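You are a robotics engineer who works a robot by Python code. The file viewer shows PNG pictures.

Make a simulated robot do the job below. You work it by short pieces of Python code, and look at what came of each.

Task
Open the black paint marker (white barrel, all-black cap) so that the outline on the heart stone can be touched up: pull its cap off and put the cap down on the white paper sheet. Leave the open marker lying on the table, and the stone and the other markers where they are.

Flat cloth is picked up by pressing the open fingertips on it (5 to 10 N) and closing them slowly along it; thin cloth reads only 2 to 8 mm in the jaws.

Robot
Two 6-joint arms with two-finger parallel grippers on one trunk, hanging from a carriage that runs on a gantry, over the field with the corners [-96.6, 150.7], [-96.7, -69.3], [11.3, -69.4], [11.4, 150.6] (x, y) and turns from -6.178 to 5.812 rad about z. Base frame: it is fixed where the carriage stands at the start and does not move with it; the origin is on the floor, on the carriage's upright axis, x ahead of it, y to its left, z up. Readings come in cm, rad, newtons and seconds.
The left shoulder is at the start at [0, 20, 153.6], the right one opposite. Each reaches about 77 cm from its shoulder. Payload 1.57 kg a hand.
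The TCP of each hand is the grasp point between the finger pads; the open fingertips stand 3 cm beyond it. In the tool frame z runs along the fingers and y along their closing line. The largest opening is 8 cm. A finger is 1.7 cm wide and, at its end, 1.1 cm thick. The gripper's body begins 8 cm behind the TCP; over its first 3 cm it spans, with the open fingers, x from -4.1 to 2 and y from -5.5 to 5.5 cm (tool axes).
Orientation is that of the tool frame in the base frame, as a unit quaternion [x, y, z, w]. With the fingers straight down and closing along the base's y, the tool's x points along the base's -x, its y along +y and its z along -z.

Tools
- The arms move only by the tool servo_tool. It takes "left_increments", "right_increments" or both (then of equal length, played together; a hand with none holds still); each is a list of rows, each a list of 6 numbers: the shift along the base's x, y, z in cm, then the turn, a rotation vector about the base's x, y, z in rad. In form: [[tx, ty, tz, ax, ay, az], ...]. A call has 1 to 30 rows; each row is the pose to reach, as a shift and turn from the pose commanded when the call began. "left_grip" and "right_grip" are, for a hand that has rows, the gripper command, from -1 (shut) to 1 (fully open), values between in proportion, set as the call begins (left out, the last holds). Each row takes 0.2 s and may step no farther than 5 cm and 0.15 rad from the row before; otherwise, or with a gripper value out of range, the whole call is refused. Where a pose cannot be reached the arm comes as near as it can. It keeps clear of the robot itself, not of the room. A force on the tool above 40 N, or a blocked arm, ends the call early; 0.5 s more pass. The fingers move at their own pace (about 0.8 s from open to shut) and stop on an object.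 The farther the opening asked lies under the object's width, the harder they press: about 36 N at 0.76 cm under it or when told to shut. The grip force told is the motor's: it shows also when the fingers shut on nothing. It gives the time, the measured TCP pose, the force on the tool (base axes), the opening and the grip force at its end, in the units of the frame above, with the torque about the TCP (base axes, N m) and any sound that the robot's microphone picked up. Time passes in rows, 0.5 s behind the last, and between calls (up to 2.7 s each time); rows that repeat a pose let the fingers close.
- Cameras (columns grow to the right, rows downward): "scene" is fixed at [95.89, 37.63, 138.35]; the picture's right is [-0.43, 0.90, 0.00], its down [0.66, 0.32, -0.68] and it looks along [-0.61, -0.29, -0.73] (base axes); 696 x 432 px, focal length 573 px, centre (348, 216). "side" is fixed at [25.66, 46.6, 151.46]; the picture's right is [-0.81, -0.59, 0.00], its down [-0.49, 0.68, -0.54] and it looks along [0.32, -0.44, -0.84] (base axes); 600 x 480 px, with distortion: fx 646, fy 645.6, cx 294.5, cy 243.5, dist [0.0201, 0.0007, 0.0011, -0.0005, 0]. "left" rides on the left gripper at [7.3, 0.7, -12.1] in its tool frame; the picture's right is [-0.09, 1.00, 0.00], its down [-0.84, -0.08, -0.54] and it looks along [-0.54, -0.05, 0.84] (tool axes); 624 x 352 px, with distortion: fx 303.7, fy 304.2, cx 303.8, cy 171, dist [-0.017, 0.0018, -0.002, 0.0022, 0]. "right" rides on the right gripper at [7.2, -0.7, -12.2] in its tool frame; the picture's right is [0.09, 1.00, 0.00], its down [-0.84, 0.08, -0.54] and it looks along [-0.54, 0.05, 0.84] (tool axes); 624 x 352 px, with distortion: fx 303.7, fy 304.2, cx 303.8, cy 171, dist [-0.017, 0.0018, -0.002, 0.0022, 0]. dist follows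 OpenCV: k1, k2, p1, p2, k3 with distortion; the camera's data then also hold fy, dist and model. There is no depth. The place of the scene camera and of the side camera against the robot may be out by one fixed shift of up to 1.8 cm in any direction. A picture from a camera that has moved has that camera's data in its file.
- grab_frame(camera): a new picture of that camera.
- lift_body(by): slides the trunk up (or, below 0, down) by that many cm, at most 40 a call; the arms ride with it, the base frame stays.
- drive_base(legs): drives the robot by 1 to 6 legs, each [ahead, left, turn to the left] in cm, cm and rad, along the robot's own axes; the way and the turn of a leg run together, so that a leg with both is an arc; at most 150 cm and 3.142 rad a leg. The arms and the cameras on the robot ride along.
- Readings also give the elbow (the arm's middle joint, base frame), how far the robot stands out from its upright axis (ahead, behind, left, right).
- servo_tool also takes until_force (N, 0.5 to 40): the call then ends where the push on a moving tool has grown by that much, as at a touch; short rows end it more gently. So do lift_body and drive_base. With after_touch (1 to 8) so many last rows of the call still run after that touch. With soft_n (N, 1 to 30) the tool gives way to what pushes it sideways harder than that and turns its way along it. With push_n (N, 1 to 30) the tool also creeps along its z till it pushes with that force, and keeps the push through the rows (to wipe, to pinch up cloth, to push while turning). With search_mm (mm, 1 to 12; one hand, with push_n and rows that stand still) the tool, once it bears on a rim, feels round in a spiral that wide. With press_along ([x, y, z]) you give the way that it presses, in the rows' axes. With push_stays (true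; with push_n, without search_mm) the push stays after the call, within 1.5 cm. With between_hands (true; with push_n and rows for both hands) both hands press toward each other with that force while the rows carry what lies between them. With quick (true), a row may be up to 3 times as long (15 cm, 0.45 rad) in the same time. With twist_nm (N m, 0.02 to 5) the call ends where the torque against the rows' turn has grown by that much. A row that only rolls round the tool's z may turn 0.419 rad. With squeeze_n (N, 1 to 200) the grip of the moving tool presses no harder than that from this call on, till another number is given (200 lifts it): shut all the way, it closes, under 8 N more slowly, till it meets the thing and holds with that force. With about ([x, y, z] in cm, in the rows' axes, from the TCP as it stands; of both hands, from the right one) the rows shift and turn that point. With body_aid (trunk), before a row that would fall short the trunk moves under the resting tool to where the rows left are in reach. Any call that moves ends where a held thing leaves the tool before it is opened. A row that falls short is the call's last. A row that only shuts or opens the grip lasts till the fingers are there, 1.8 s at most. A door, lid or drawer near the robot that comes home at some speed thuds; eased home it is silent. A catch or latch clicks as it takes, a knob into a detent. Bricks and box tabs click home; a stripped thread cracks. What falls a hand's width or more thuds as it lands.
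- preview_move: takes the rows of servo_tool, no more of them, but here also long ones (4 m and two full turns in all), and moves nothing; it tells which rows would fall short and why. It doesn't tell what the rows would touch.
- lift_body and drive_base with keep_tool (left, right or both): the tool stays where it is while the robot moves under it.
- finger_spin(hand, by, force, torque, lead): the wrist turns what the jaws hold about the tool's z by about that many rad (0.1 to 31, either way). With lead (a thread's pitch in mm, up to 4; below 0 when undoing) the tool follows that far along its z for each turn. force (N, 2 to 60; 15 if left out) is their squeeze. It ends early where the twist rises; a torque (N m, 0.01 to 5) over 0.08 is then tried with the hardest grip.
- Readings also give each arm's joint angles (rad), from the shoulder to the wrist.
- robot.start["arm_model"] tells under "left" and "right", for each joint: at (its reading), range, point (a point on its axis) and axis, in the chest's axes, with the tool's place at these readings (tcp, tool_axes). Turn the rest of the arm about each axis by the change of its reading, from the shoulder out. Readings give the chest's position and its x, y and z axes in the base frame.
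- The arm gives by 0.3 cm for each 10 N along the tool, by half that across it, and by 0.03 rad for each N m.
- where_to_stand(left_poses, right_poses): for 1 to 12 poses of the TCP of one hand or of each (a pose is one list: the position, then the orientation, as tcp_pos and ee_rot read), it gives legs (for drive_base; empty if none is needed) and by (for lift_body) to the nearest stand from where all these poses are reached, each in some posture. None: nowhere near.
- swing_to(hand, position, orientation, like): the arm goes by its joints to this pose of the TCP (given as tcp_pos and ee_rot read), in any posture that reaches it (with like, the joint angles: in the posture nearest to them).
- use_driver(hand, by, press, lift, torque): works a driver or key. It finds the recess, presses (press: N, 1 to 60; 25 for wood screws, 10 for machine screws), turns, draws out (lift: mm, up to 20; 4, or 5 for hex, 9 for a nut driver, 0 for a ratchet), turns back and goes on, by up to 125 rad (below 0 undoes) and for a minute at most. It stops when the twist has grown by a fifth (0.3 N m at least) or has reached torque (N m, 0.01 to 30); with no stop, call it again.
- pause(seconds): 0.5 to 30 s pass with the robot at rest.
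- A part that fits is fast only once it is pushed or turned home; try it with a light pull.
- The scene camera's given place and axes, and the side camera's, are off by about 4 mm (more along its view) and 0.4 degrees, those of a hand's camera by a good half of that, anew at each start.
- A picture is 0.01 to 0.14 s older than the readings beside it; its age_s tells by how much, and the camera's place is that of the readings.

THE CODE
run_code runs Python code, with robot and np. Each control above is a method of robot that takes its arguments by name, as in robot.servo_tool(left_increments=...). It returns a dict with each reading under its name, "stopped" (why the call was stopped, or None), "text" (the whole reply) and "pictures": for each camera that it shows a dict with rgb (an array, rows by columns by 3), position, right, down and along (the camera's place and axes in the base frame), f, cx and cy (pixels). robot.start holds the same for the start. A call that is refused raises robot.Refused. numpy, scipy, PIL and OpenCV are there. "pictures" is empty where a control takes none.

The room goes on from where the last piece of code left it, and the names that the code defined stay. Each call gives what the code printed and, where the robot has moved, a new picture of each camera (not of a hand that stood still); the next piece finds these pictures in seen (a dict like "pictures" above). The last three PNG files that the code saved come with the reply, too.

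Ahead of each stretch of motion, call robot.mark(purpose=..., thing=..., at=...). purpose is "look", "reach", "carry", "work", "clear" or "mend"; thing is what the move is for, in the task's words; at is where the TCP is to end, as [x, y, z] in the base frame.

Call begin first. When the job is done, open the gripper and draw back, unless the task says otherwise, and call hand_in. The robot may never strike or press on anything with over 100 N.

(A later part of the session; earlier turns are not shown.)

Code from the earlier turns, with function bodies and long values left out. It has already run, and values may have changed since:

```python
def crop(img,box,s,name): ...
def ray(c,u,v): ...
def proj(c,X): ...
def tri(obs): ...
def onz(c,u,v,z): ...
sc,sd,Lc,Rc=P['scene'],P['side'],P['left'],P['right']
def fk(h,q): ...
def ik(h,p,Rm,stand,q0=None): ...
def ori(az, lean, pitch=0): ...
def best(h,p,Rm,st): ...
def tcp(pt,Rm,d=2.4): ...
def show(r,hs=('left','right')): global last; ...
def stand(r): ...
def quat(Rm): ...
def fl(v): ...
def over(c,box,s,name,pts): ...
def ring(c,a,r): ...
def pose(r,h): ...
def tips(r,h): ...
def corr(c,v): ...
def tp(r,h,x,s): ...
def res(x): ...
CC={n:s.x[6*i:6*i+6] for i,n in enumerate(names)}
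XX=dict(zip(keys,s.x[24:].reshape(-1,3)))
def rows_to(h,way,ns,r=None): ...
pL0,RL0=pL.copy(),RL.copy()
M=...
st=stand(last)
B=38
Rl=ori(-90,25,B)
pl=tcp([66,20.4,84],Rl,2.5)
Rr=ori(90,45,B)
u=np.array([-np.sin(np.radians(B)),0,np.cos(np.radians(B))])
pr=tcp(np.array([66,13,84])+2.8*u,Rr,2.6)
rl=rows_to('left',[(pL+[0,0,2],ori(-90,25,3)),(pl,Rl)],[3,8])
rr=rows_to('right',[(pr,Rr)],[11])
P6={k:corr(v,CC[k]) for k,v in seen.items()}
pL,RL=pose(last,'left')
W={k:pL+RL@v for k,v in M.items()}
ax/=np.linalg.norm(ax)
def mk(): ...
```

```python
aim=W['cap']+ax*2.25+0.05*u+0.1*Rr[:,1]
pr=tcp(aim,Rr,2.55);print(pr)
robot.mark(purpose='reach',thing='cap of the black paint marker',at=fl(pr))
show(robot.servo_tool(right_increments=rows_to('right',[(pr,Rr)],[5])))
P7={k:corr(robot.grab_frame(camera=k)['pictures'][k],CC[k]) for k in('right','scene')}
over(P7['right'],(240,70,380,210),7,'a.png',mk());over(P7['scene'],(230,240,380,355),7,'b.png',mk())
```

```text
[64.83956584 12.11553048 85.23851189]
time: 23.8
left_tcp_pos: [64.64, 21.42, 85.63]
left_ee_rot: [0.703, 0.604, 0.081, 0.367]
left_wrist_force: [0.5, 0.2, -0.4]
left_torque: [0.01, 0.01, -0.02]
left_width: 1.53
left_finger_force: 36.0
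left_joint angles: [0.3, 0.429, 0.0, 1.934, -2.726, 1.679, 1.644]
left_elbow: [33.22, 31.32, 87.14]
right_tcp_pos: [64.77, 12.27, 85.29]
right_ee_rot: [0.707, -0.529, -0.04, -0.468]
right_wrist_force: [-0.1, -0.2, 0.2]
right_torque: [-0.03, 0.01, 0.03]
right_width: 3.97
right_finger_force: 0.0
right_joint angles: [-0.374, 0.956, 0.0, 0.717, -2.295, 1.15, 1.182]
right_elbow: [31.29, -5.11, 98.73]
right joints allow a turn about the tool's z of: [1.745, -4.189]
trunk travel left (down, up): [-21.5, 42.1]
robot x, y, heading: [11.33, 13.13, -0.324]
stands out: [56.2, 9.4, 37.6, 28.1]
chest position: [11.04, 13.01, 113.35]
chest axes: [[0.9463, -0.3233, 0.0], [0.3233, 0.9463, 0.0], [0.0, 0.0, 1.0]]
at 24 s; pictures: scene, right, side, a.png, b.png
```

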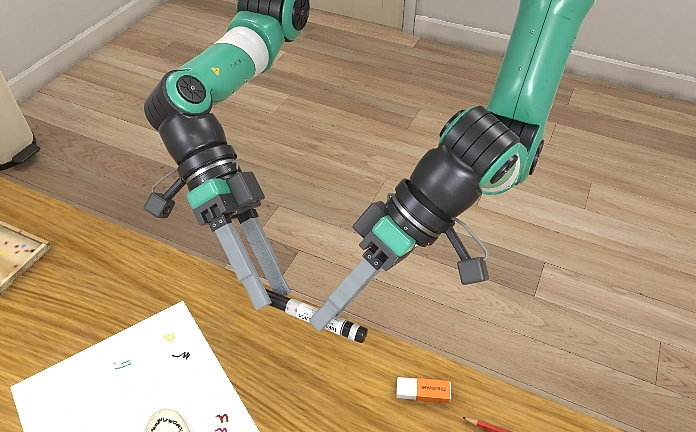

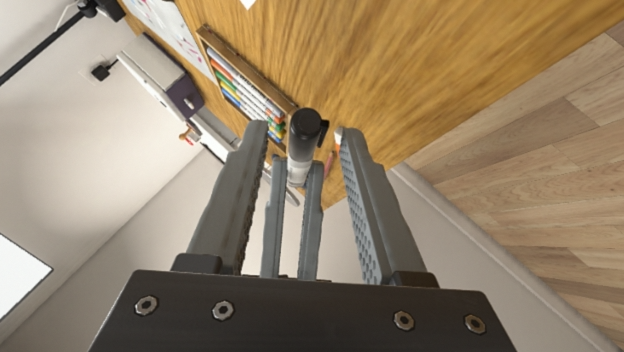

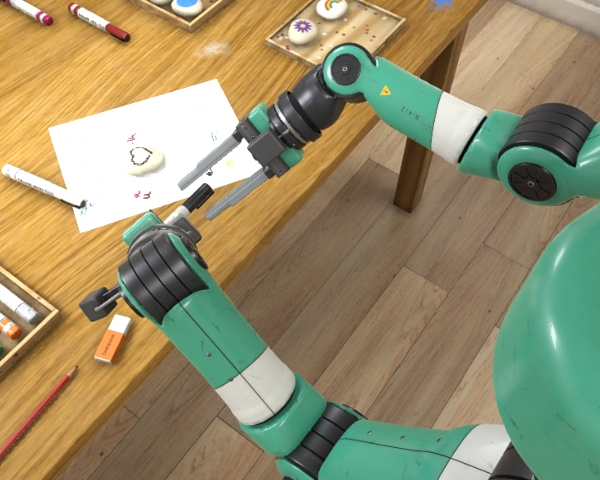

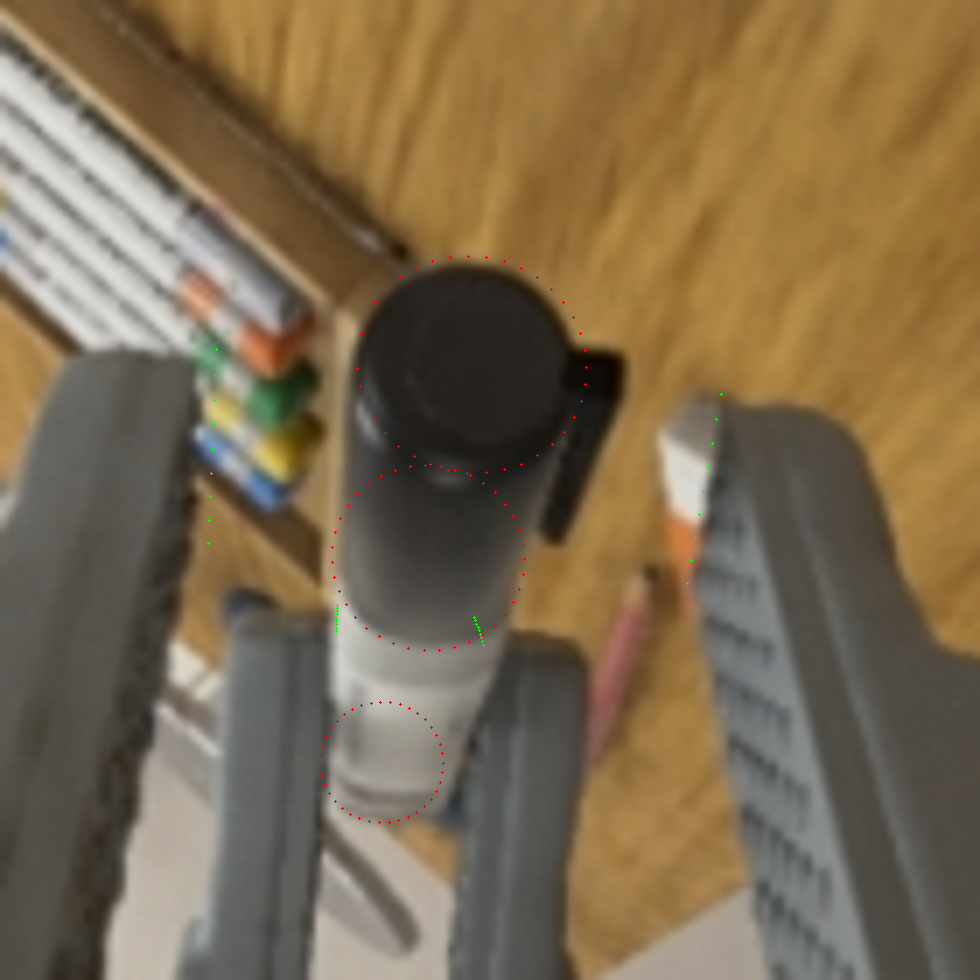

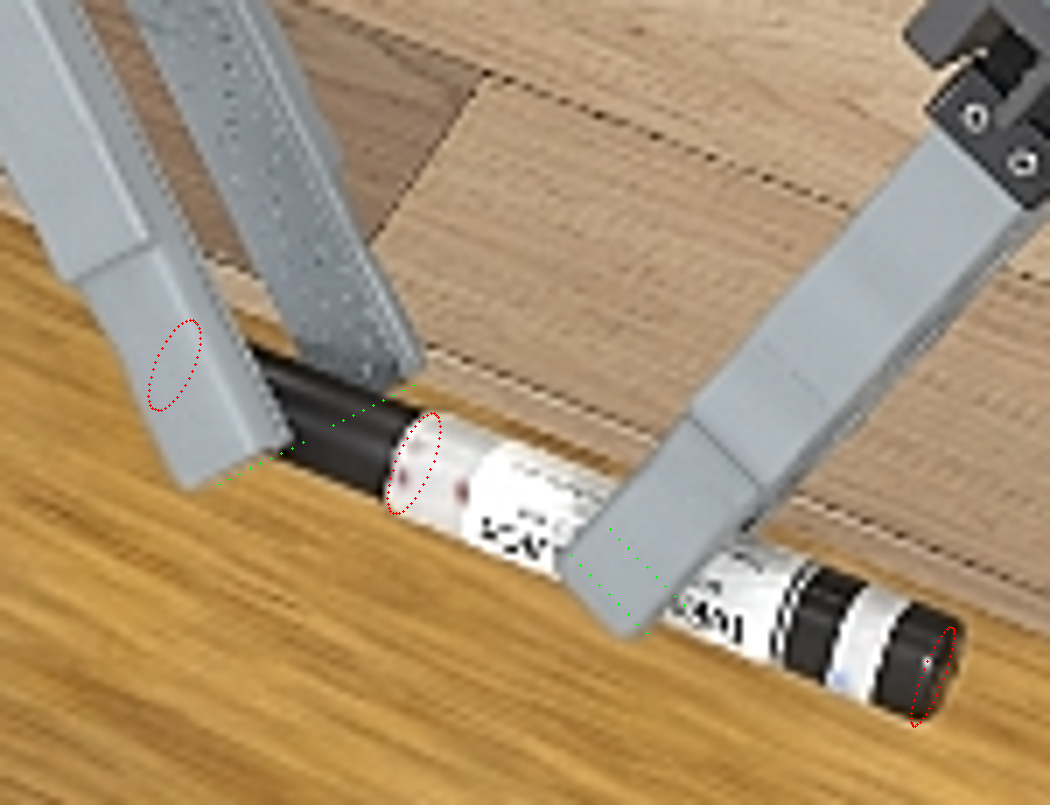

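```python
d=-0.13*u+0.06*Rr[:,1]
show(robot.servo_tool(right_increments=[fl(d)+[0,0,0]]*3,right_grip=-1))
P7={k:corr(robot.grab_frame(camera=k)['pictures'][k],CC[k]) for k in('right','scene')}
over(P7['right'],(240,70,380,210),6,'a.png',mk())
```

```text
time: 24.6
left_tcp_pos: [64.63, 21.42, 85.6]
left_ee_rot: [0.702, 0.603, 0.081, 0.369]
left_wrist_force: [0.9, 0.0, -0.3]
left_mean force: [0.5, 0.33, 0.09]
left_torque: [0.12, 0.08, 0.0]
left_width: 1.53
left_finger_force: 36.1
left_joint angles: [0.302, 0.426, 0.0, 1.934, -2.723, 1.676, 1.642]
left_elbow: [33.15, 31.56, 87.09]
right_tcp_pos: [64.72, 12.1, 85.24]
right_ee_rot: [0.708, -0.528, -0.039, -0.468]
right_wrist_force: [0.6, -0.1, 0.9]
right_mean force: [0.06, -0.64, 0.12]
right_torque: [-0.12, -0.05, 0.0]
right_width: 1.74
right_finger_force: 36.0
right_joint angles: [-0.374, 0.956, 0.0, 0.714, -2.295, 1.147, 1.176]
right_elbow: [31.29, -5.11, 98.73]
right joints allow a turn about the tool's z of: [1.745, -4.189]
trunk travel left (down, up): [-21.5, 42.1]
robot x, y, heading: [11.33, 13.14, -0.324]
stands out: [56.2, 9.4, 37.6, 28.1]
chest position: [11.04, 13.01, 113.35]
chest axes: [[0.9463, -0.3233, 0.0], [0.3233, 0.9463, 0.0], [0.0, 0.0, 1.0]]
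at 25 s; pictures: scene, right, side, a.png
```

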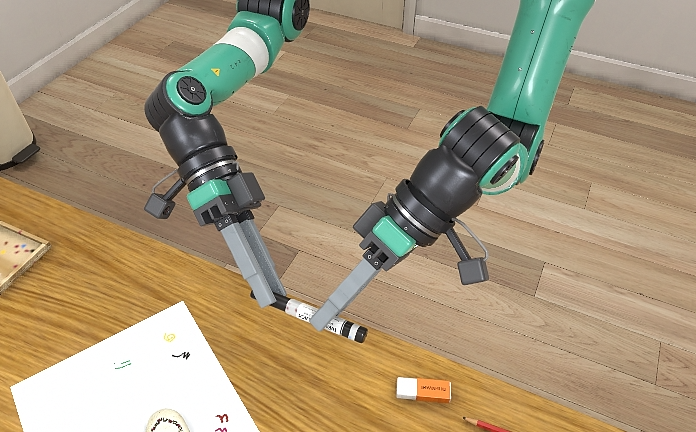

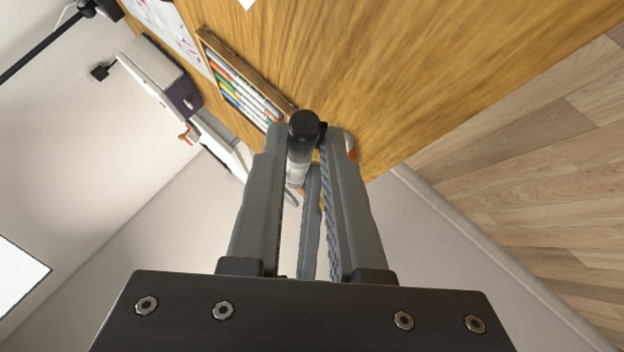

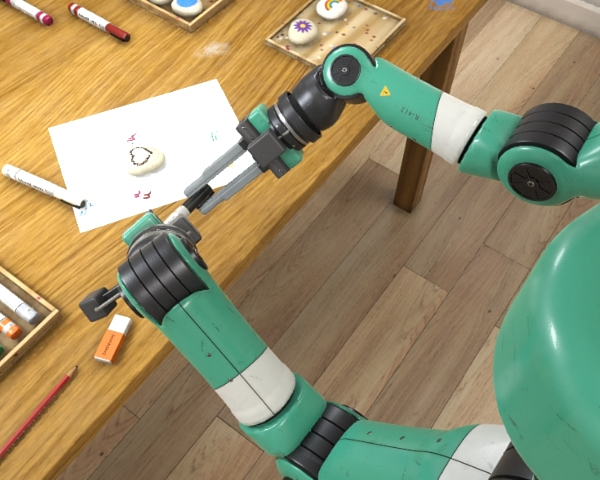

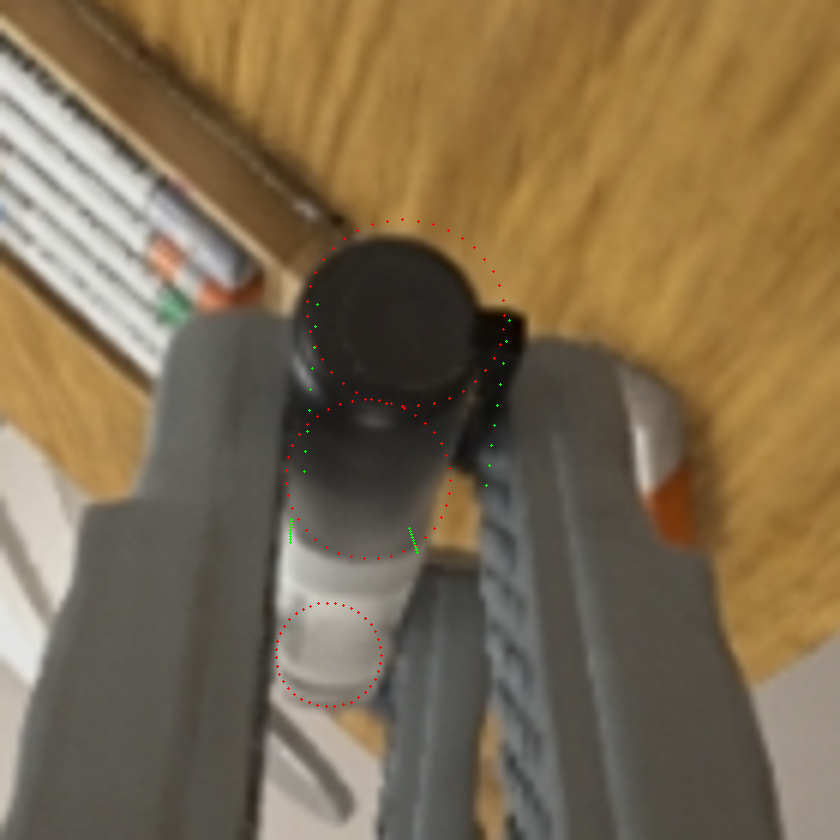

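```python
pR,RR=pose(last,'right');CM={k:RR.T@(W[k]-pR) for k in('cap','junc')};print(CM)
ds=[.15,.35,.55,.75,.95,1.15,1.4,1.7,2.05,2.5,3.0,3.5,3.8]
robot.mark(purpose='work',thing='cap of the black paint marker',at=fl(pR-ax*ds[-1]))
show(robot.servo_tool(right_increments=[fl(-ax*d)+[0,0,0] for d in ds]))
P8={k:corr(robot.grab_frame(camera=k)['pictures'][k],CC[k]) for k in('right','scene','left')}
over(P8['scene'],(200,230,380,355),6,'a.png',mk());over(P8['left'],(220,10,400,250),4,'b.png',mk())
```

```text
{'cap': array([ 1.67036629, -0.18283339,  1.07317835]), 'junc': array([-1.53998333, -0.19517411,  4.22657382])}
time: 27.6
left_tcp_pos: [64.64, 21.39, 85.65]
left_ee_rot: [0.702, 0.603, 0.08, 0.371]
left_wrist_force: [0.2, 0.5, -0.1]
left_torque: [-0.04, 0.01, -0.01]
left_width: 1.53
left_finger_force: 36.0
left_joint angles: [0.302, 0.426, 0.0, 1.936, -2.719, 1.674, 1.644]
left_elbow: [33.15, 31.56, 87.09]
right_tcp_pos: [64.87, 8.41, 85.07]
right_ee_rot: [0.708, -0.528, -0.039, -0.468]
right_wrist_force: [-0.3, -0.3, -0.6]
right_torque: [0.01, -0.04, -0.01]
right_width: 1.74
right_finger_force: 35.7
right_joint angles: [-0.3, 0.96, 0.0, 0.702, -2.264, 1.199, 1.119]
right_elbow: [31.42, -6.75, 98.98]
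right joints allow a turn about the tool's z of: [1.745, -4.014]
trunk travel left (down, up): [-21.5, 42.1]
robot x, y, heading: [11.33, 13.14, -0.324]
stands out: [57.5, 9.4, 37.6, 27.9]
chest position: [11.04, 13.01, 113.35]
chest axes: [[0.9463, -0.3233, 0.0], [0.3233, 0.9463, 0.0], [0.0, 0.0, 1.0]]
heard: pop
at 28 s; pictures: scene, right, side, a.png, b.png
```

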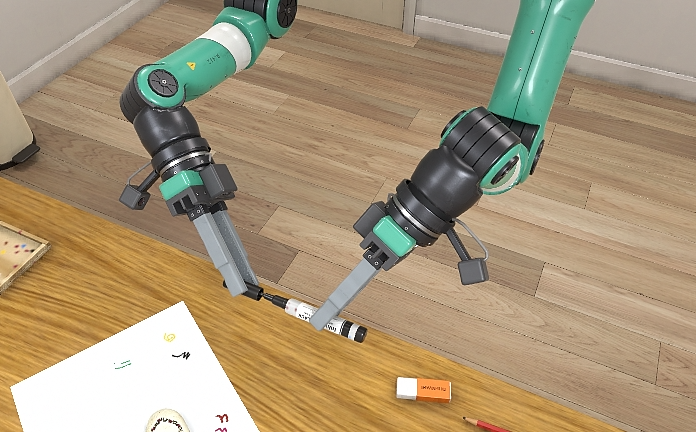

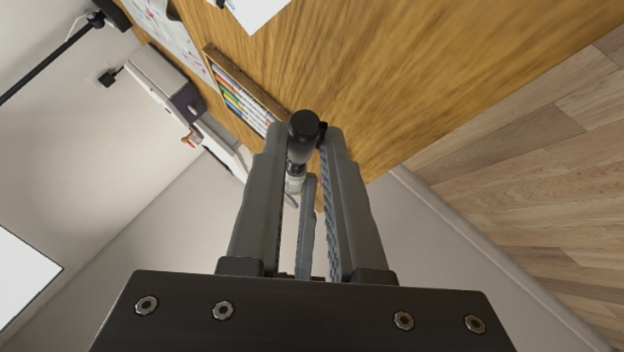

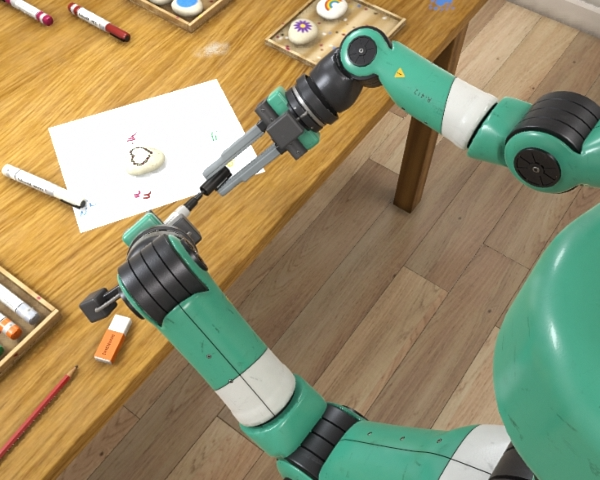

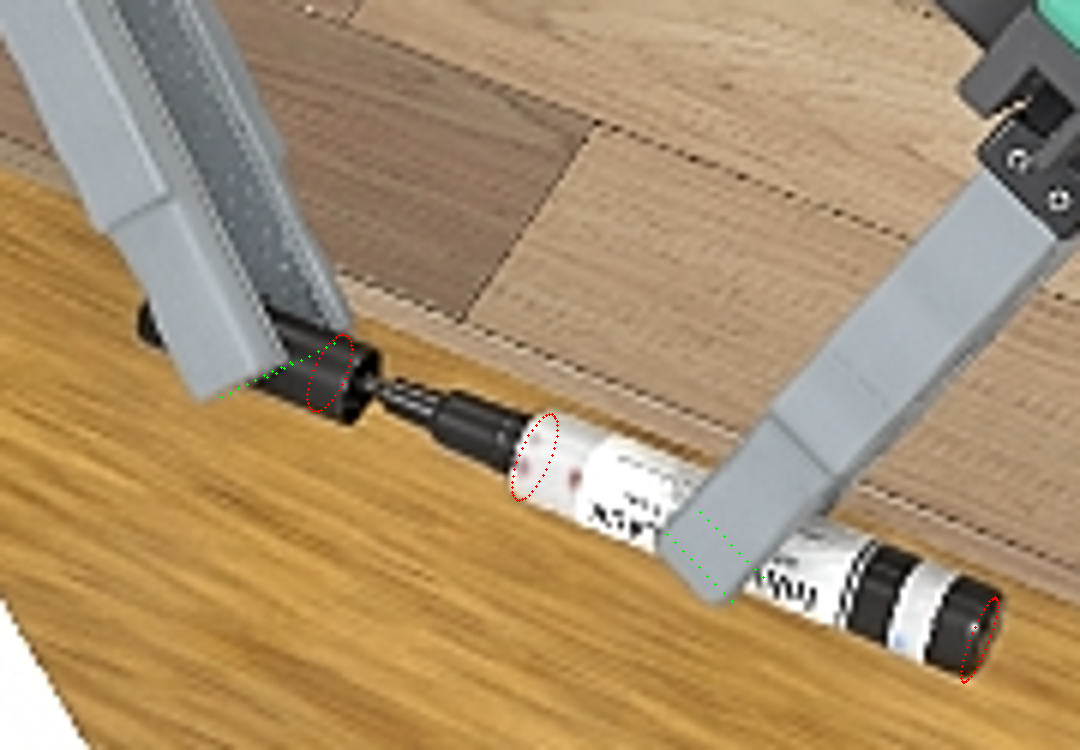

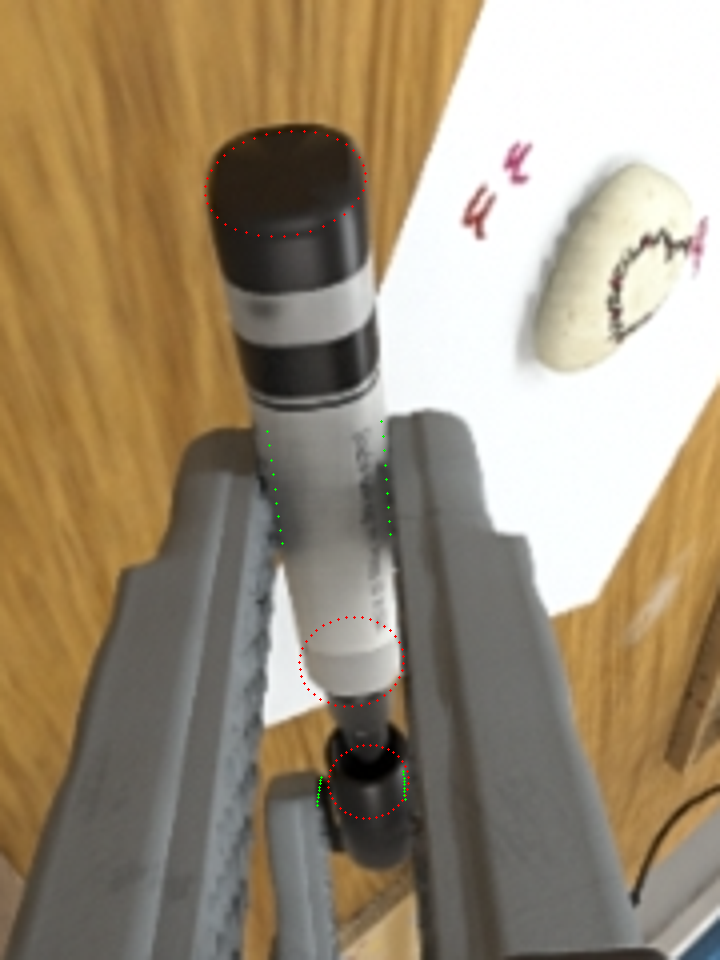

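```python
pR,RR=pose(last,'right');cm=(CM['cap']+CM['junc'])/2
Rp=ori(27,45,0);pp=np.array([72.9,1.1,75.78])-Rp@cm;H=9.0
print(pp,best('right',pp+[0,0,H],Rp,stand(last)))
Rl2=ori(-90.3,25,2);pl2=pL0+[-.2,0,H+1.8];print(best('left',pl2,Rl2,stand(last)))
rr=rows_to('right',[(pR-ax*2.2,RR),(pp+[0,0,H],Rp)],[3,14])
pL,RL=pose(last,'left')
rl=rows_to('left',[(pL,RL),(pl2,Rl2)],[3,14])
pv=robot.preview_move(left_increments=rl,right_increments=rr)['text'];print(pv)
print(np.linalg.norm(np.diff(np.array(rr)[:,3:],axis=0),axis=1).max())
if pv.startswith('every row'):
    robot.mark(purpose='carry',thing='cap of the black paint marker',at=fl(pp))
    show(robot.servo_tool(left_increments=rl,right_increments=rr))
```

```text
[71.18574779  0.43866874 77.69984269] (array([-0.31,  1.11,  0.  ,  0.59, -2.74,  1.02,  2.56]), 0.0, 0.12)
(array([ 0.31,  1.09,  0.  ,  0.92, -2.67,  1.93,  1.76]), 0.0, 0.08)
every row is in reach
0.13537891523768872
time: 31.5
left_tcp_pos: [69.08, 21.5, 88.8]
left_ee_rot: [0.694, 0.686, -0.142, 0.165]
left_wrist_force: [0.5, 1.1, -0.2]
left_torque: [0.02, 0.03, -0.02]
left_width: 1.53
left_finger_force: 35.7
left_joint angles: [0.314, 1.079, 0.0, 0.934, -2.674, 1.936, 1.761]
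left_elbow: [46.07, 31.37, 102.15]
right_tcp_pos: [71.14, 0.48, 86.75]
right_ee_rot: [-0.214, 0.898, 0.091, 0.372]
right_wrist_force: [0.0, 0.4, 0.1]
right_torque: [0.01, 0.01, -0.01]
right_width: 1.74
right_finger_force: 36.5
right_joint angles: [-0.311, 1.11, 0.0, 0.585, -2.733, 1.011, 2.559]
right_elbow: [33.11, -6.56, 102.9]
left joints allow a turn about the tool's z of: [4.712, -1.222]
right joints allow a turn about the tool's z of: [0.349, -5.411]
trunk travel left (down, up): [-21.5, 42.1]
robot x, y, heading: [11.33, 13.14, -0.324]
stands out: [64.2, 9.4, 41.0, 27.9]
chest position: [11.04, 13.01, 113.35]
chest axes: [[0.9463, -0.3233, 0.0], [0.3233, 0.9463, 0.0], [0.0, 0.0, 1.0]]
at 32 s; pictures: scene, right, left, side
```

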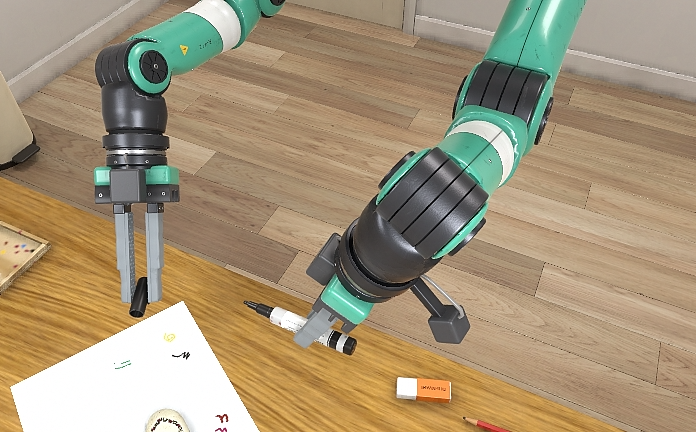

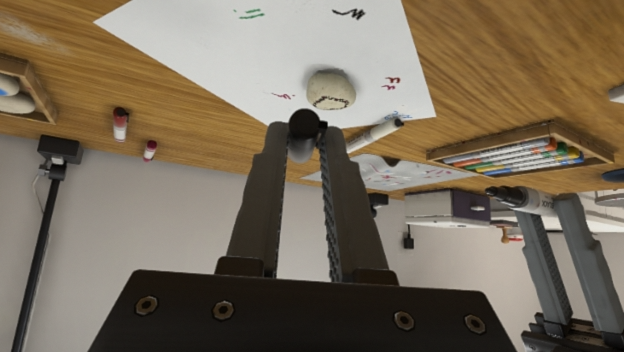

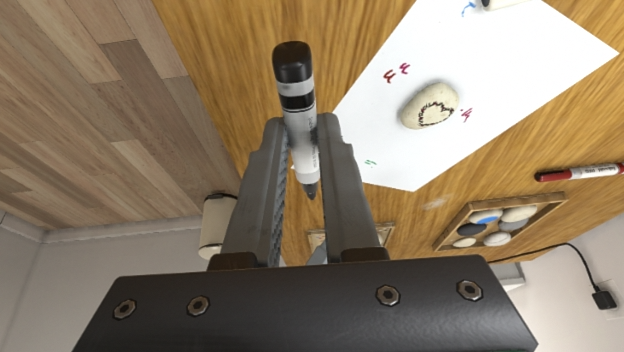

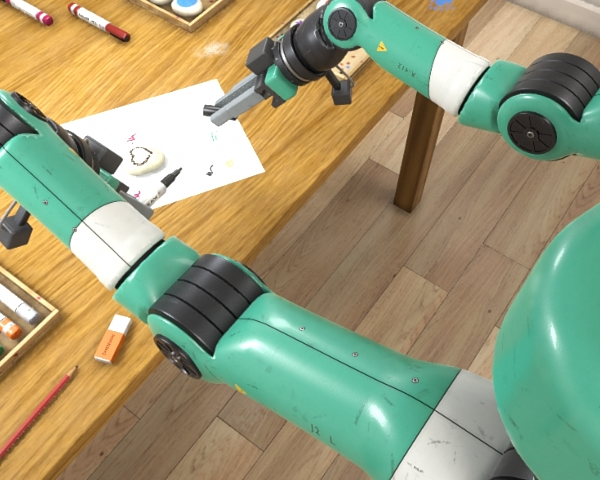

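```python
robot.mark(purpose='carry',thing='cap of the black paint marker',at=fl(pp))
r=robot.lift_body(by=-8.35);print(r['stopped'],r['right_tcp_pos'],r['right_wrist_force'],r['left_tcp_pos'])
if not r['stopped']:
    dz=r['right_tcp_pos'][2]-77.5
    r=robot.servo_tool(right_increments=[[0,0,-float(dz*t),0,0,0] for t in(.25,.45,.6,.72,.82,.91,1)],until_force=2)
show(r)
```

```text
None [71.16, 0.35, 78.53] [-0.9, -0.2, 0.0] [69.22, 21.46, 80.57]
time: 34.8
left_tcp_pos: [69.24, 21.55, 80.47]
left_ee_rot: [0.694, 0.686, -0.142, 0.164]
left_wrist_force: [-0.3, -0.1, 0.7]
left_torque: [0.01, 0.01, -0.04]
left_width: 1.53
left_finger_force: 36.1
left_joint angles: [0.312, 1.079, 0.0, 0.93, -2.674, 1.93, 1.761]
left_elbow: [45.7, 31.6, 93.97]
right_tcp_pos: [71.09, 0.43, 77.89]
right_ee_rot: [-0.214, 0.898, 0.092, 0.373]
right_wrist_force: [0.2, 0.0, 1.0]
right_torque: [0.0, 0.0, 0.05]
right_width: 1.74
right_finger_force: 36.3
right_joint angles: [-0.311, 1.114, 0.0, 0.548, -2.723, 0.977, 2.543]
right_elbow: [33.24, -6.84, 95.03]
right joints allow a turn about the tool's z of: [0.349, -5.411]
trunk travel left (down, up): [-13.2, 50.4]
robot x, y, heading: [11.33, 13.14, -0.324]
stands out: [64.2, 9.4, 41.0, 27.9]
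chest position: [11.09, 12.99, 105.28]
chest axes: [[0.9463, -0.3233, 0.0], [0.3233, 0.9463, 0.0], [0.0, 0.0, 1.0]]
stopped in row 6 (right hand): the force on the tool changed by as much as was asked; the commanded pose now lies on the row's line, as far along as the tool got
at 35 s; pictures: scene, right, left, side
```

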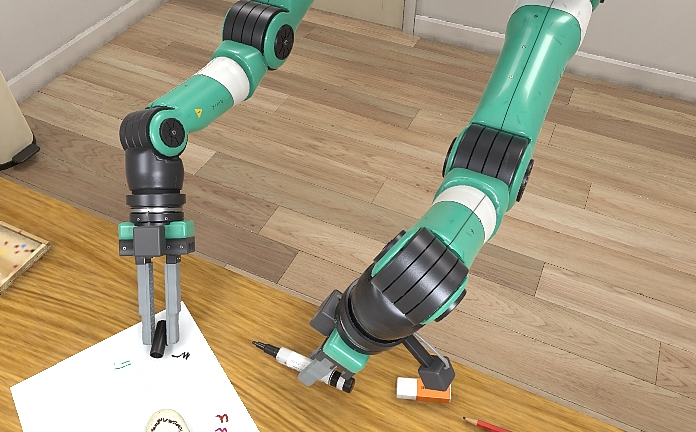

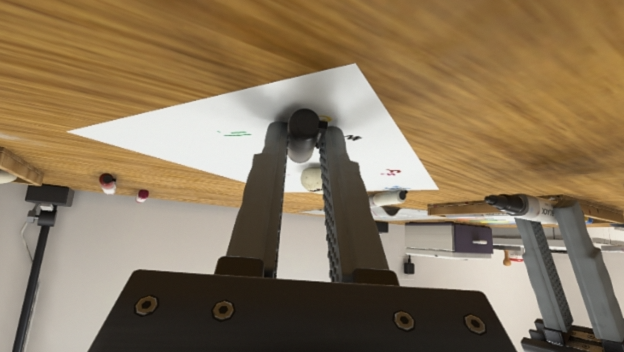

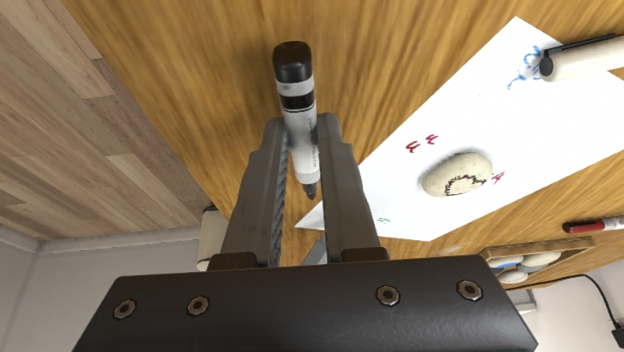

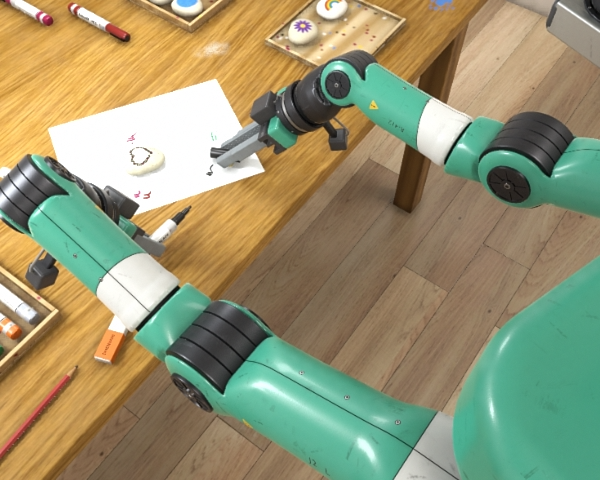

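```python
pR,RR=pose(last,'right');back=pR-RR[:,2]*9+[0,0,3]
Rb=ori(31,52,0);print(best('right',back,Rb,stand(last)))
robot.mark(purpose='clear',thing='cap of the black paint marker',at=fl(back))
last=robot.servo_tool(right_increments=[[0,0,0,0,0,0]],right_grip=0.05);print(last['right_width'],last['right_wrist_force'])
rr=rows_to('right',[(pR+[-.9,-.4,2.2],RR),(back,Rb)],[3,5])
Rl3=ori(-90.3,25,.7);pl3=np.array([69.3,21.55,78.12])
rl=rows_to('left',[(pl3+[0,0,.65],Rl3)],[8])
pv=robot.preview_move(left_increments=rl,right_increments=rr)['text'];print(pv)
if pv.startswith('every row'):
    show(robot.servo_tool(left_increments=rl,right_increments=rr))
```

```text
(array([-0.2 ,  0.89,  0.  ,  1.37, -2.63,  1.48,  2.64]), 0.0, 0.23)
4.25 [-0.4, 0.1, 0.2]
every row is in reach
time: 37.8
left_tcp_pos: [69.14, 21.6, 79.01]
left_ee_rot: [0.693, 0.688, -0.151, 0.157]
left_wrist_force: [-1.0, 0.9, 0.0]
left_torque: [0.0, 0.02, 0.03]
left_width: 1.53
left_finger_force: 35.9
left_joint angles: [0.314, 1.082, 0.0, 0.853, -2.679, 1.885, 1.735]
left_elbow: [45.89, 31.25, 94.23]
right_tcp_pos: [65.44, -2.62, 87.07]
right_ee_rot: [-0.241, 0.867, 0.117, 0.421]
right_wrist_force: [0.0, 0.1, 0.3]
right_torque: [0.01, 0.03, 0.01]
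right_width: 4.22
right_finger_force: 0.0
right_joint angles: [-0.202, 0.892, 0.0, 1.356, -2.632, 1.477, 2.635]
right_elbow: [29.62, -9.02, 89.02]
left joints allow a turn about the tool's z of: [4.712, -1.222]
right joints allow a turn about the tool's z of: [0.349, -5.585]
trunk travel left (down, up): [-13.2, 50.4]
robot x, y, heading: [11.33, 13.14, -0.324]
stands out: [60.9, 9.4, 41.1, 27.4]
chest position: [11.08, 13.0, 105.28]
chest axes: [[0.9463, -0.3233, 0.0], [0.3233, 0.9463, 0.0], [0.0, 0.0, 1.0]]
at 38 s; pictures: scene, right, left, side
```

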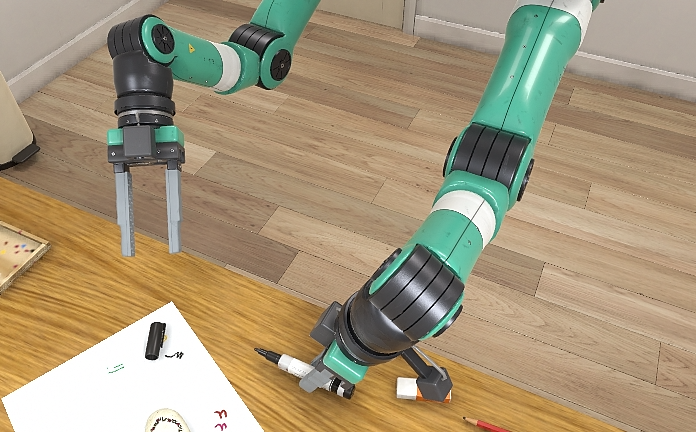

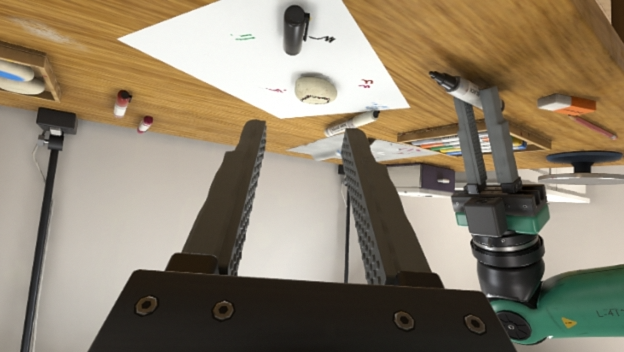

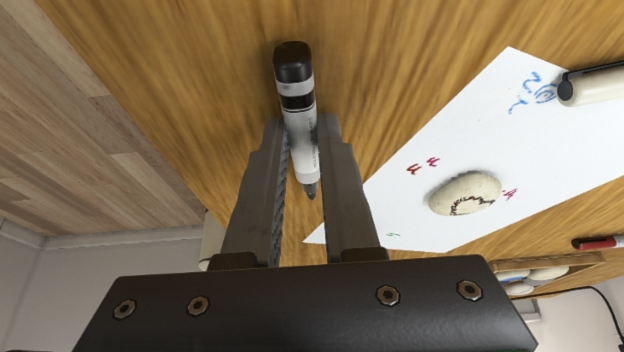

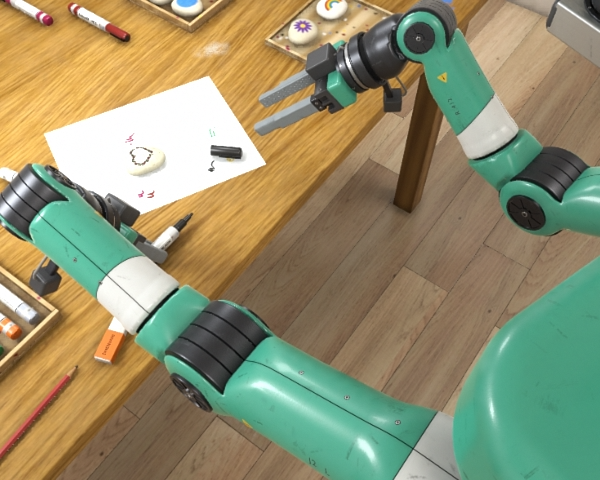

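```python
robot.mark(purpose='carry',thing='open black paint marker',at=fl(pl3))
dz=last['left_tcp_pos'][2]-78.05
show(robot.servo_tool(left_increments=[[0,0,-float(dz*t),0,0,0] for t in(.27,.48,.64,.78,.9,1)],until_force=2))
```

```text
time: 39.5
left_tcp_pos: [69.24, 21.59, 78.09]
left_ee_rot: [0.693, 0.687, -0.151, 0.157]
left_wrist_force: [-0.2, 0.3, 0.4]
left_torque: [-0.01, 0.01, -0.01]
left_width: 1.53
left_finger_force: 36.0
left_joint angles: [0.314, 1.077, 0.0, 0.829, -2.683, 1.861, 1.721]
left_elbow: [45.78, 31.22, 93.85]
right_tcp_pos: [65.45, -2.63, 87.07]
right_ee_rot: [-0.241, 0.867, 0.117, 0.421]
right_wrist_force: [-0.7, -0.6, 0.9]
right_torque: [-0.05, -0.03, -0.02]
right_width: 4.22
right_finger_force: 0.1
right_joint angles: [-0.202, 0.894, 0.0, 1.354, -2.632, 1.477, 2.635]
right_elbow: [29.62, -9.02, 89.02]
left joints allow a turn about the tool's z of: [4.712, -1.222]
trunk travel left (down, up): [-13.2, 50.4]
robot x, y, heading: [11.33, 13.14, -0.324]
stands out: [60.9, 9.4, 41.1, 27.4]
chest position: [11.09, 13.0, 105.28]
chest axes: [[0.9463, -0.3233, 0.0], [0.3233, 0.9463, 0.0], [0.0, 0.0, 1.0]]
stopped in row 6 (left hand): the force on the tool changed by as much as was asked; the commanded pose now lies on the row's line, as far along as the tool got
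at 40 s; pictures: scene, left, side
```

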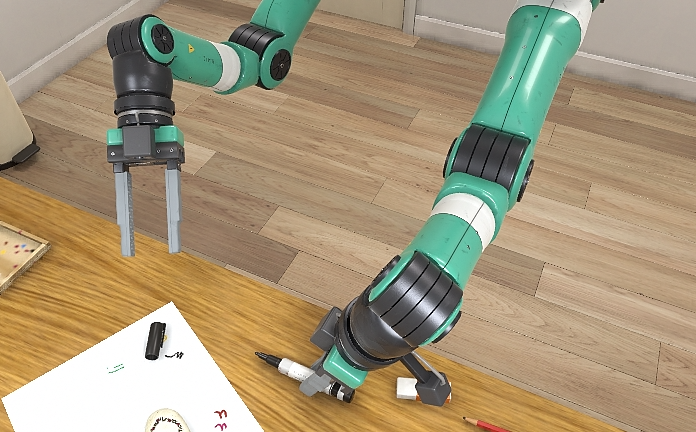

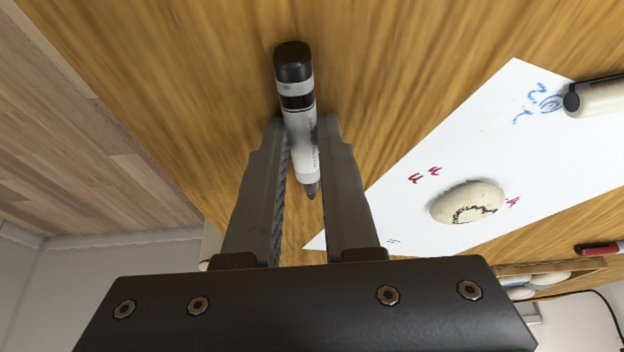

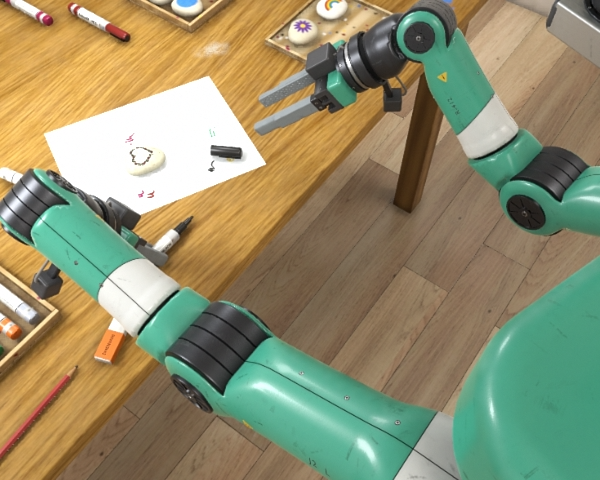

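```python
for pt,b in[([69,22,86],40),([69,23,86],45),([69,23,87],50)]:
    Rm=ori(-90,25,b);print(pt,b,best('left',tcp(pt,Rm),Rm,stand(last)))
robot.mark(purpose='clear',thing='open black paint marker',at=[69.2,21.6,92])
show(robot.servo_tool(left_increments=[[0,0,0,0,0,0]],left_grip=0.1))
```

```text
[69, 22, 86] 40 (array([ 0.34,  0.72,  0.  ,  1.9 , -2.67,  1.89,  1.72]), 0.0, 0.12)
[69, 23, 86] 45 (array([ 0.37,  0.65,  0.  ,  1.97, -2.66,  1.82,  1.66]), 0.0, 0.19)
[69, 23, 87] 50 (array([ 0.37,  0.61,  0.  ,  2.03, -2.66,  1.76,  1.64]), 0.0, 0.2)
time: 40.3
left_tcp_pos: [69.26, 21.6, 78.11]
left_ee_rot: [0.693, 0.687, -0.151, 0.157]
left_wrist_force: [-0.1, 0.4, 0.2]
left_mean force: [0.45, 0.12, 0.25]
left_torque: [-0.01, 0.0, 0.02]
left_width: 4.42
left_finger_force: 0.1
left_joint angles: [0.314, 1.077, 0.0, 0.829, -2.683, 1.861, 1.721]
left_elbow: [45.78, 31.22, 93.85]
right_tcp_pos: [65.46, -2.62, 87.09]
right_ee_rot: [-0.241, 0.867, 0.117, 0.421]
right_wrist_force: [-0.8, 0.1, 0.3]
right_mean force: [0.05, 0.0, 0.1]
right_torque: [0.03, 0.0, -0.04]
right_width: 4.22
right_finger_force: 0.1
right_joint angles: [-0.202, 0.894, 0.0, 1.354, -2.632, 1.477, 2.635]
right_elbow: [29.62, -9.02, 89.02]
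left joints allow a turn about the tool's z of: [4.712, -1.222]
trunk travel left (down, up): [-13.2, 50.4]
robot x, y, heading: [11.33, 13.14, -0.324]
stands out: [60.9, 9.4, 41.1, 27.4]
chest position: [11.09, 13.0, 105.28]
chest axes: [[0.9463, -0.3233, 0.0001], [0.3233, 0.9463, 0.0001], [-0.0001, 0.0, 1.0]]
at 40 s; pictures: scene, left, side
```

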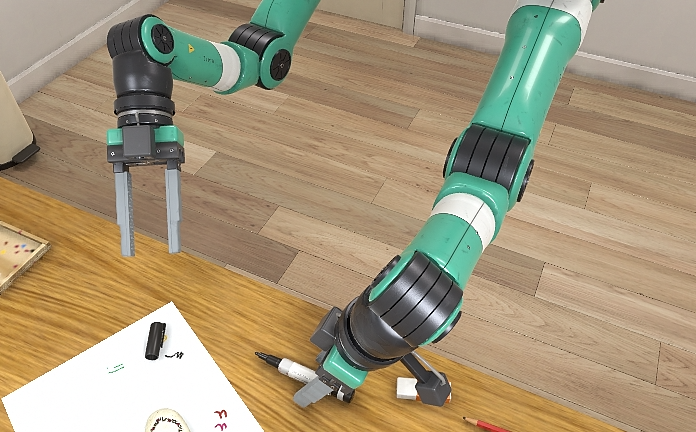

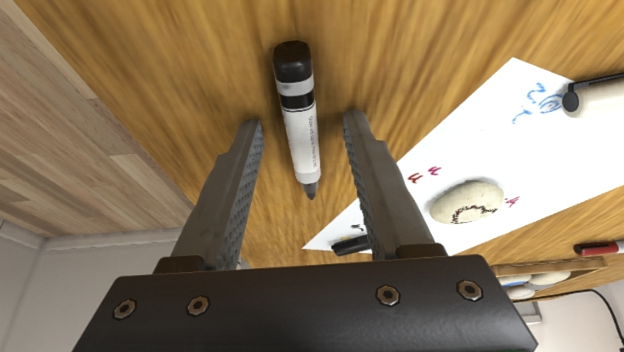

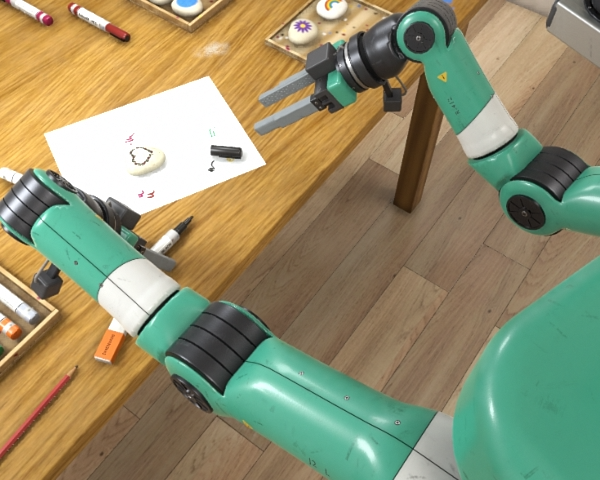

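```python
show(robot.lift_body(by=14))
E={k:robot.grab_frame(camera=k)['pictures'][k] for k in('side','scene')}
crop(np.hstack([sd['rgb'][0:400,0:300],E['side']['rgb'][0:400,0:300]]),(0,0,600,400),2,'a.png')
crop(E['scene']['rgb'],(100,290,380,432),4,'b.png')
c=corr(sd,CC['side']);n=onz(c,266.5,164.5,74.85);f=onz(c,208.5,76,74.85)
a=lambda v:np.degrees(np.arctan2(v[1],v[0]))
print('paper corner shift',n-XX['near'],'turn',a(f-n)-a(XX['farR']-XX['near']))
```

```text
time: 42.5
left_tcp_pos: [69.27, 21.42, 92.1]
left_ee_rot: [0.693, 0.687, -0.151, 0.157]
left_wrist_force: [-0.5, -0.1, 0.1]
left_torque: [0.02, 0.03, -0.01]
left_width: 4.41
left_finger_force: 0.2
left_joint angles: [0.314, 1.073, 0.0, 0.833, -2.683, 1.859, 1.723]
left_elbow: [45.66, 31.21, 107.75]
right_tcp_pos: [65.49, -2.69, 101.0]
right_ee_rot: [-0.241, 0.867, 0.117, 0.421]
right_wrist_force: [0.0, 0.0, -0.2]
right_torque: [0.0, -0.01, -0.02]
right_width: 4.22
right_finger_force: 0.1
right_joint angles: [-0.202, 0.892, 0.0, 1.353, -2.632, 1.475, 2.634]
right_elbow: [30.03, -8.98, 102.9]
trunk travel left (down, up): [-27.2, 36.4]
robot x, y, heading: [11.33, 13.14, -0.324]
stands out: [60.9, 9.4, 41.0, 27.4]
chest position: [11.12, 12.87, 119.3]
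chest axes: [[0.9463, -0.3233, 0.0], [0.3233, 0.9463, 0.0], [0.0, 0.0, 1.0]]
paper corner shift [ 0.45085825 -1.16053986  0.02028538] turn 4.529057012210874
at 42 s; pictures: scene, right, left, side, a.png, b.png
```

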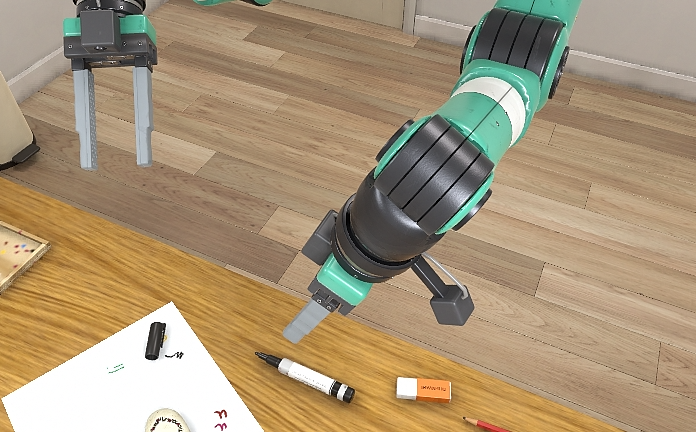

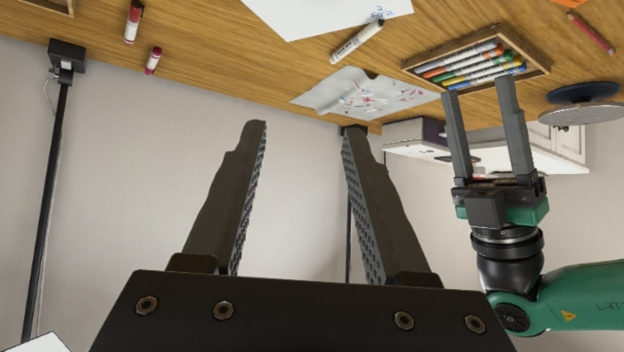

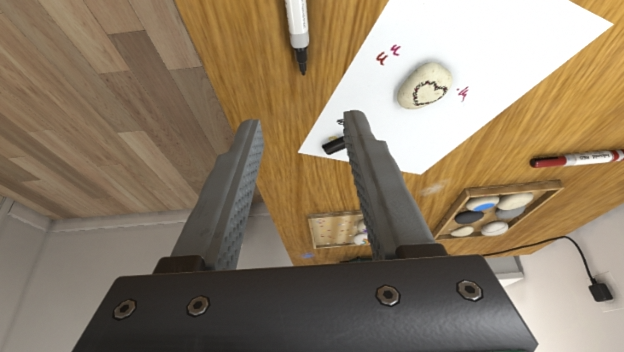

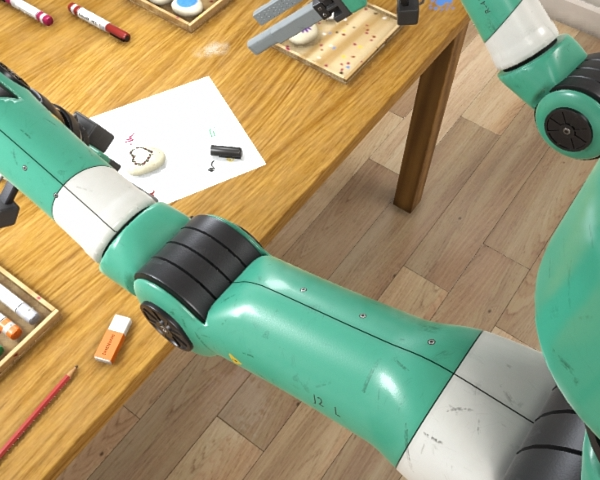

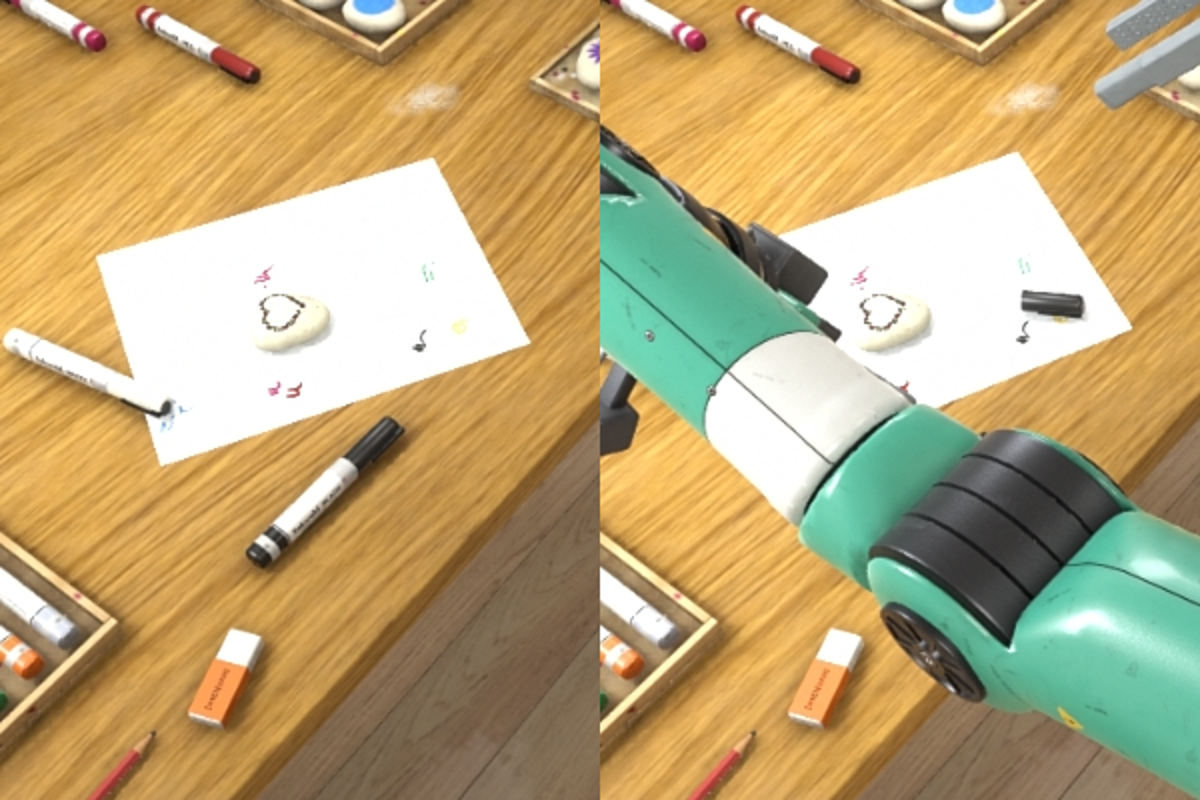

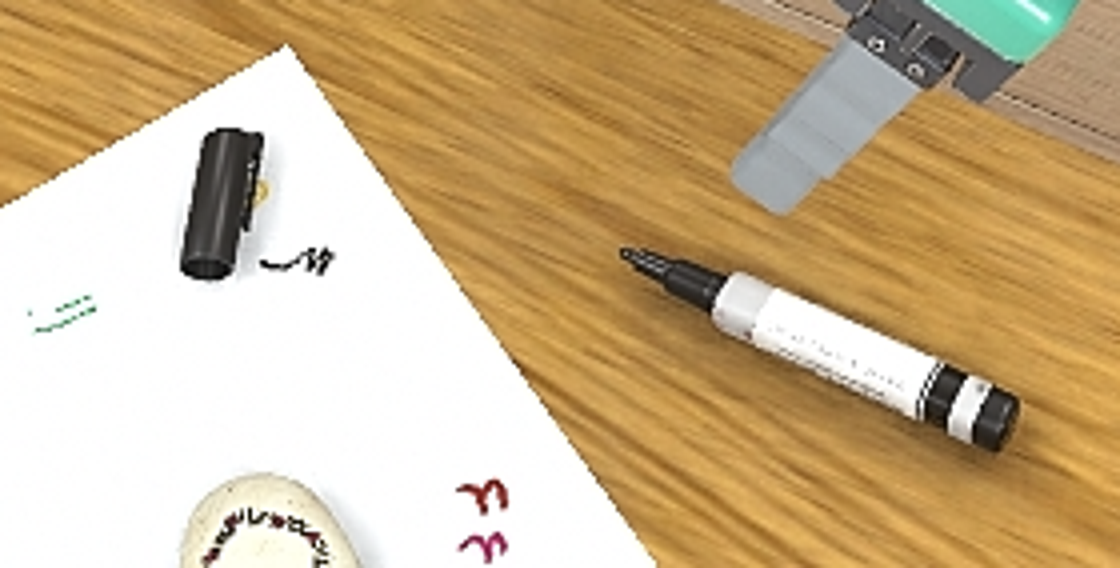

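Request:
hand_in()

```text
Handed in.
```

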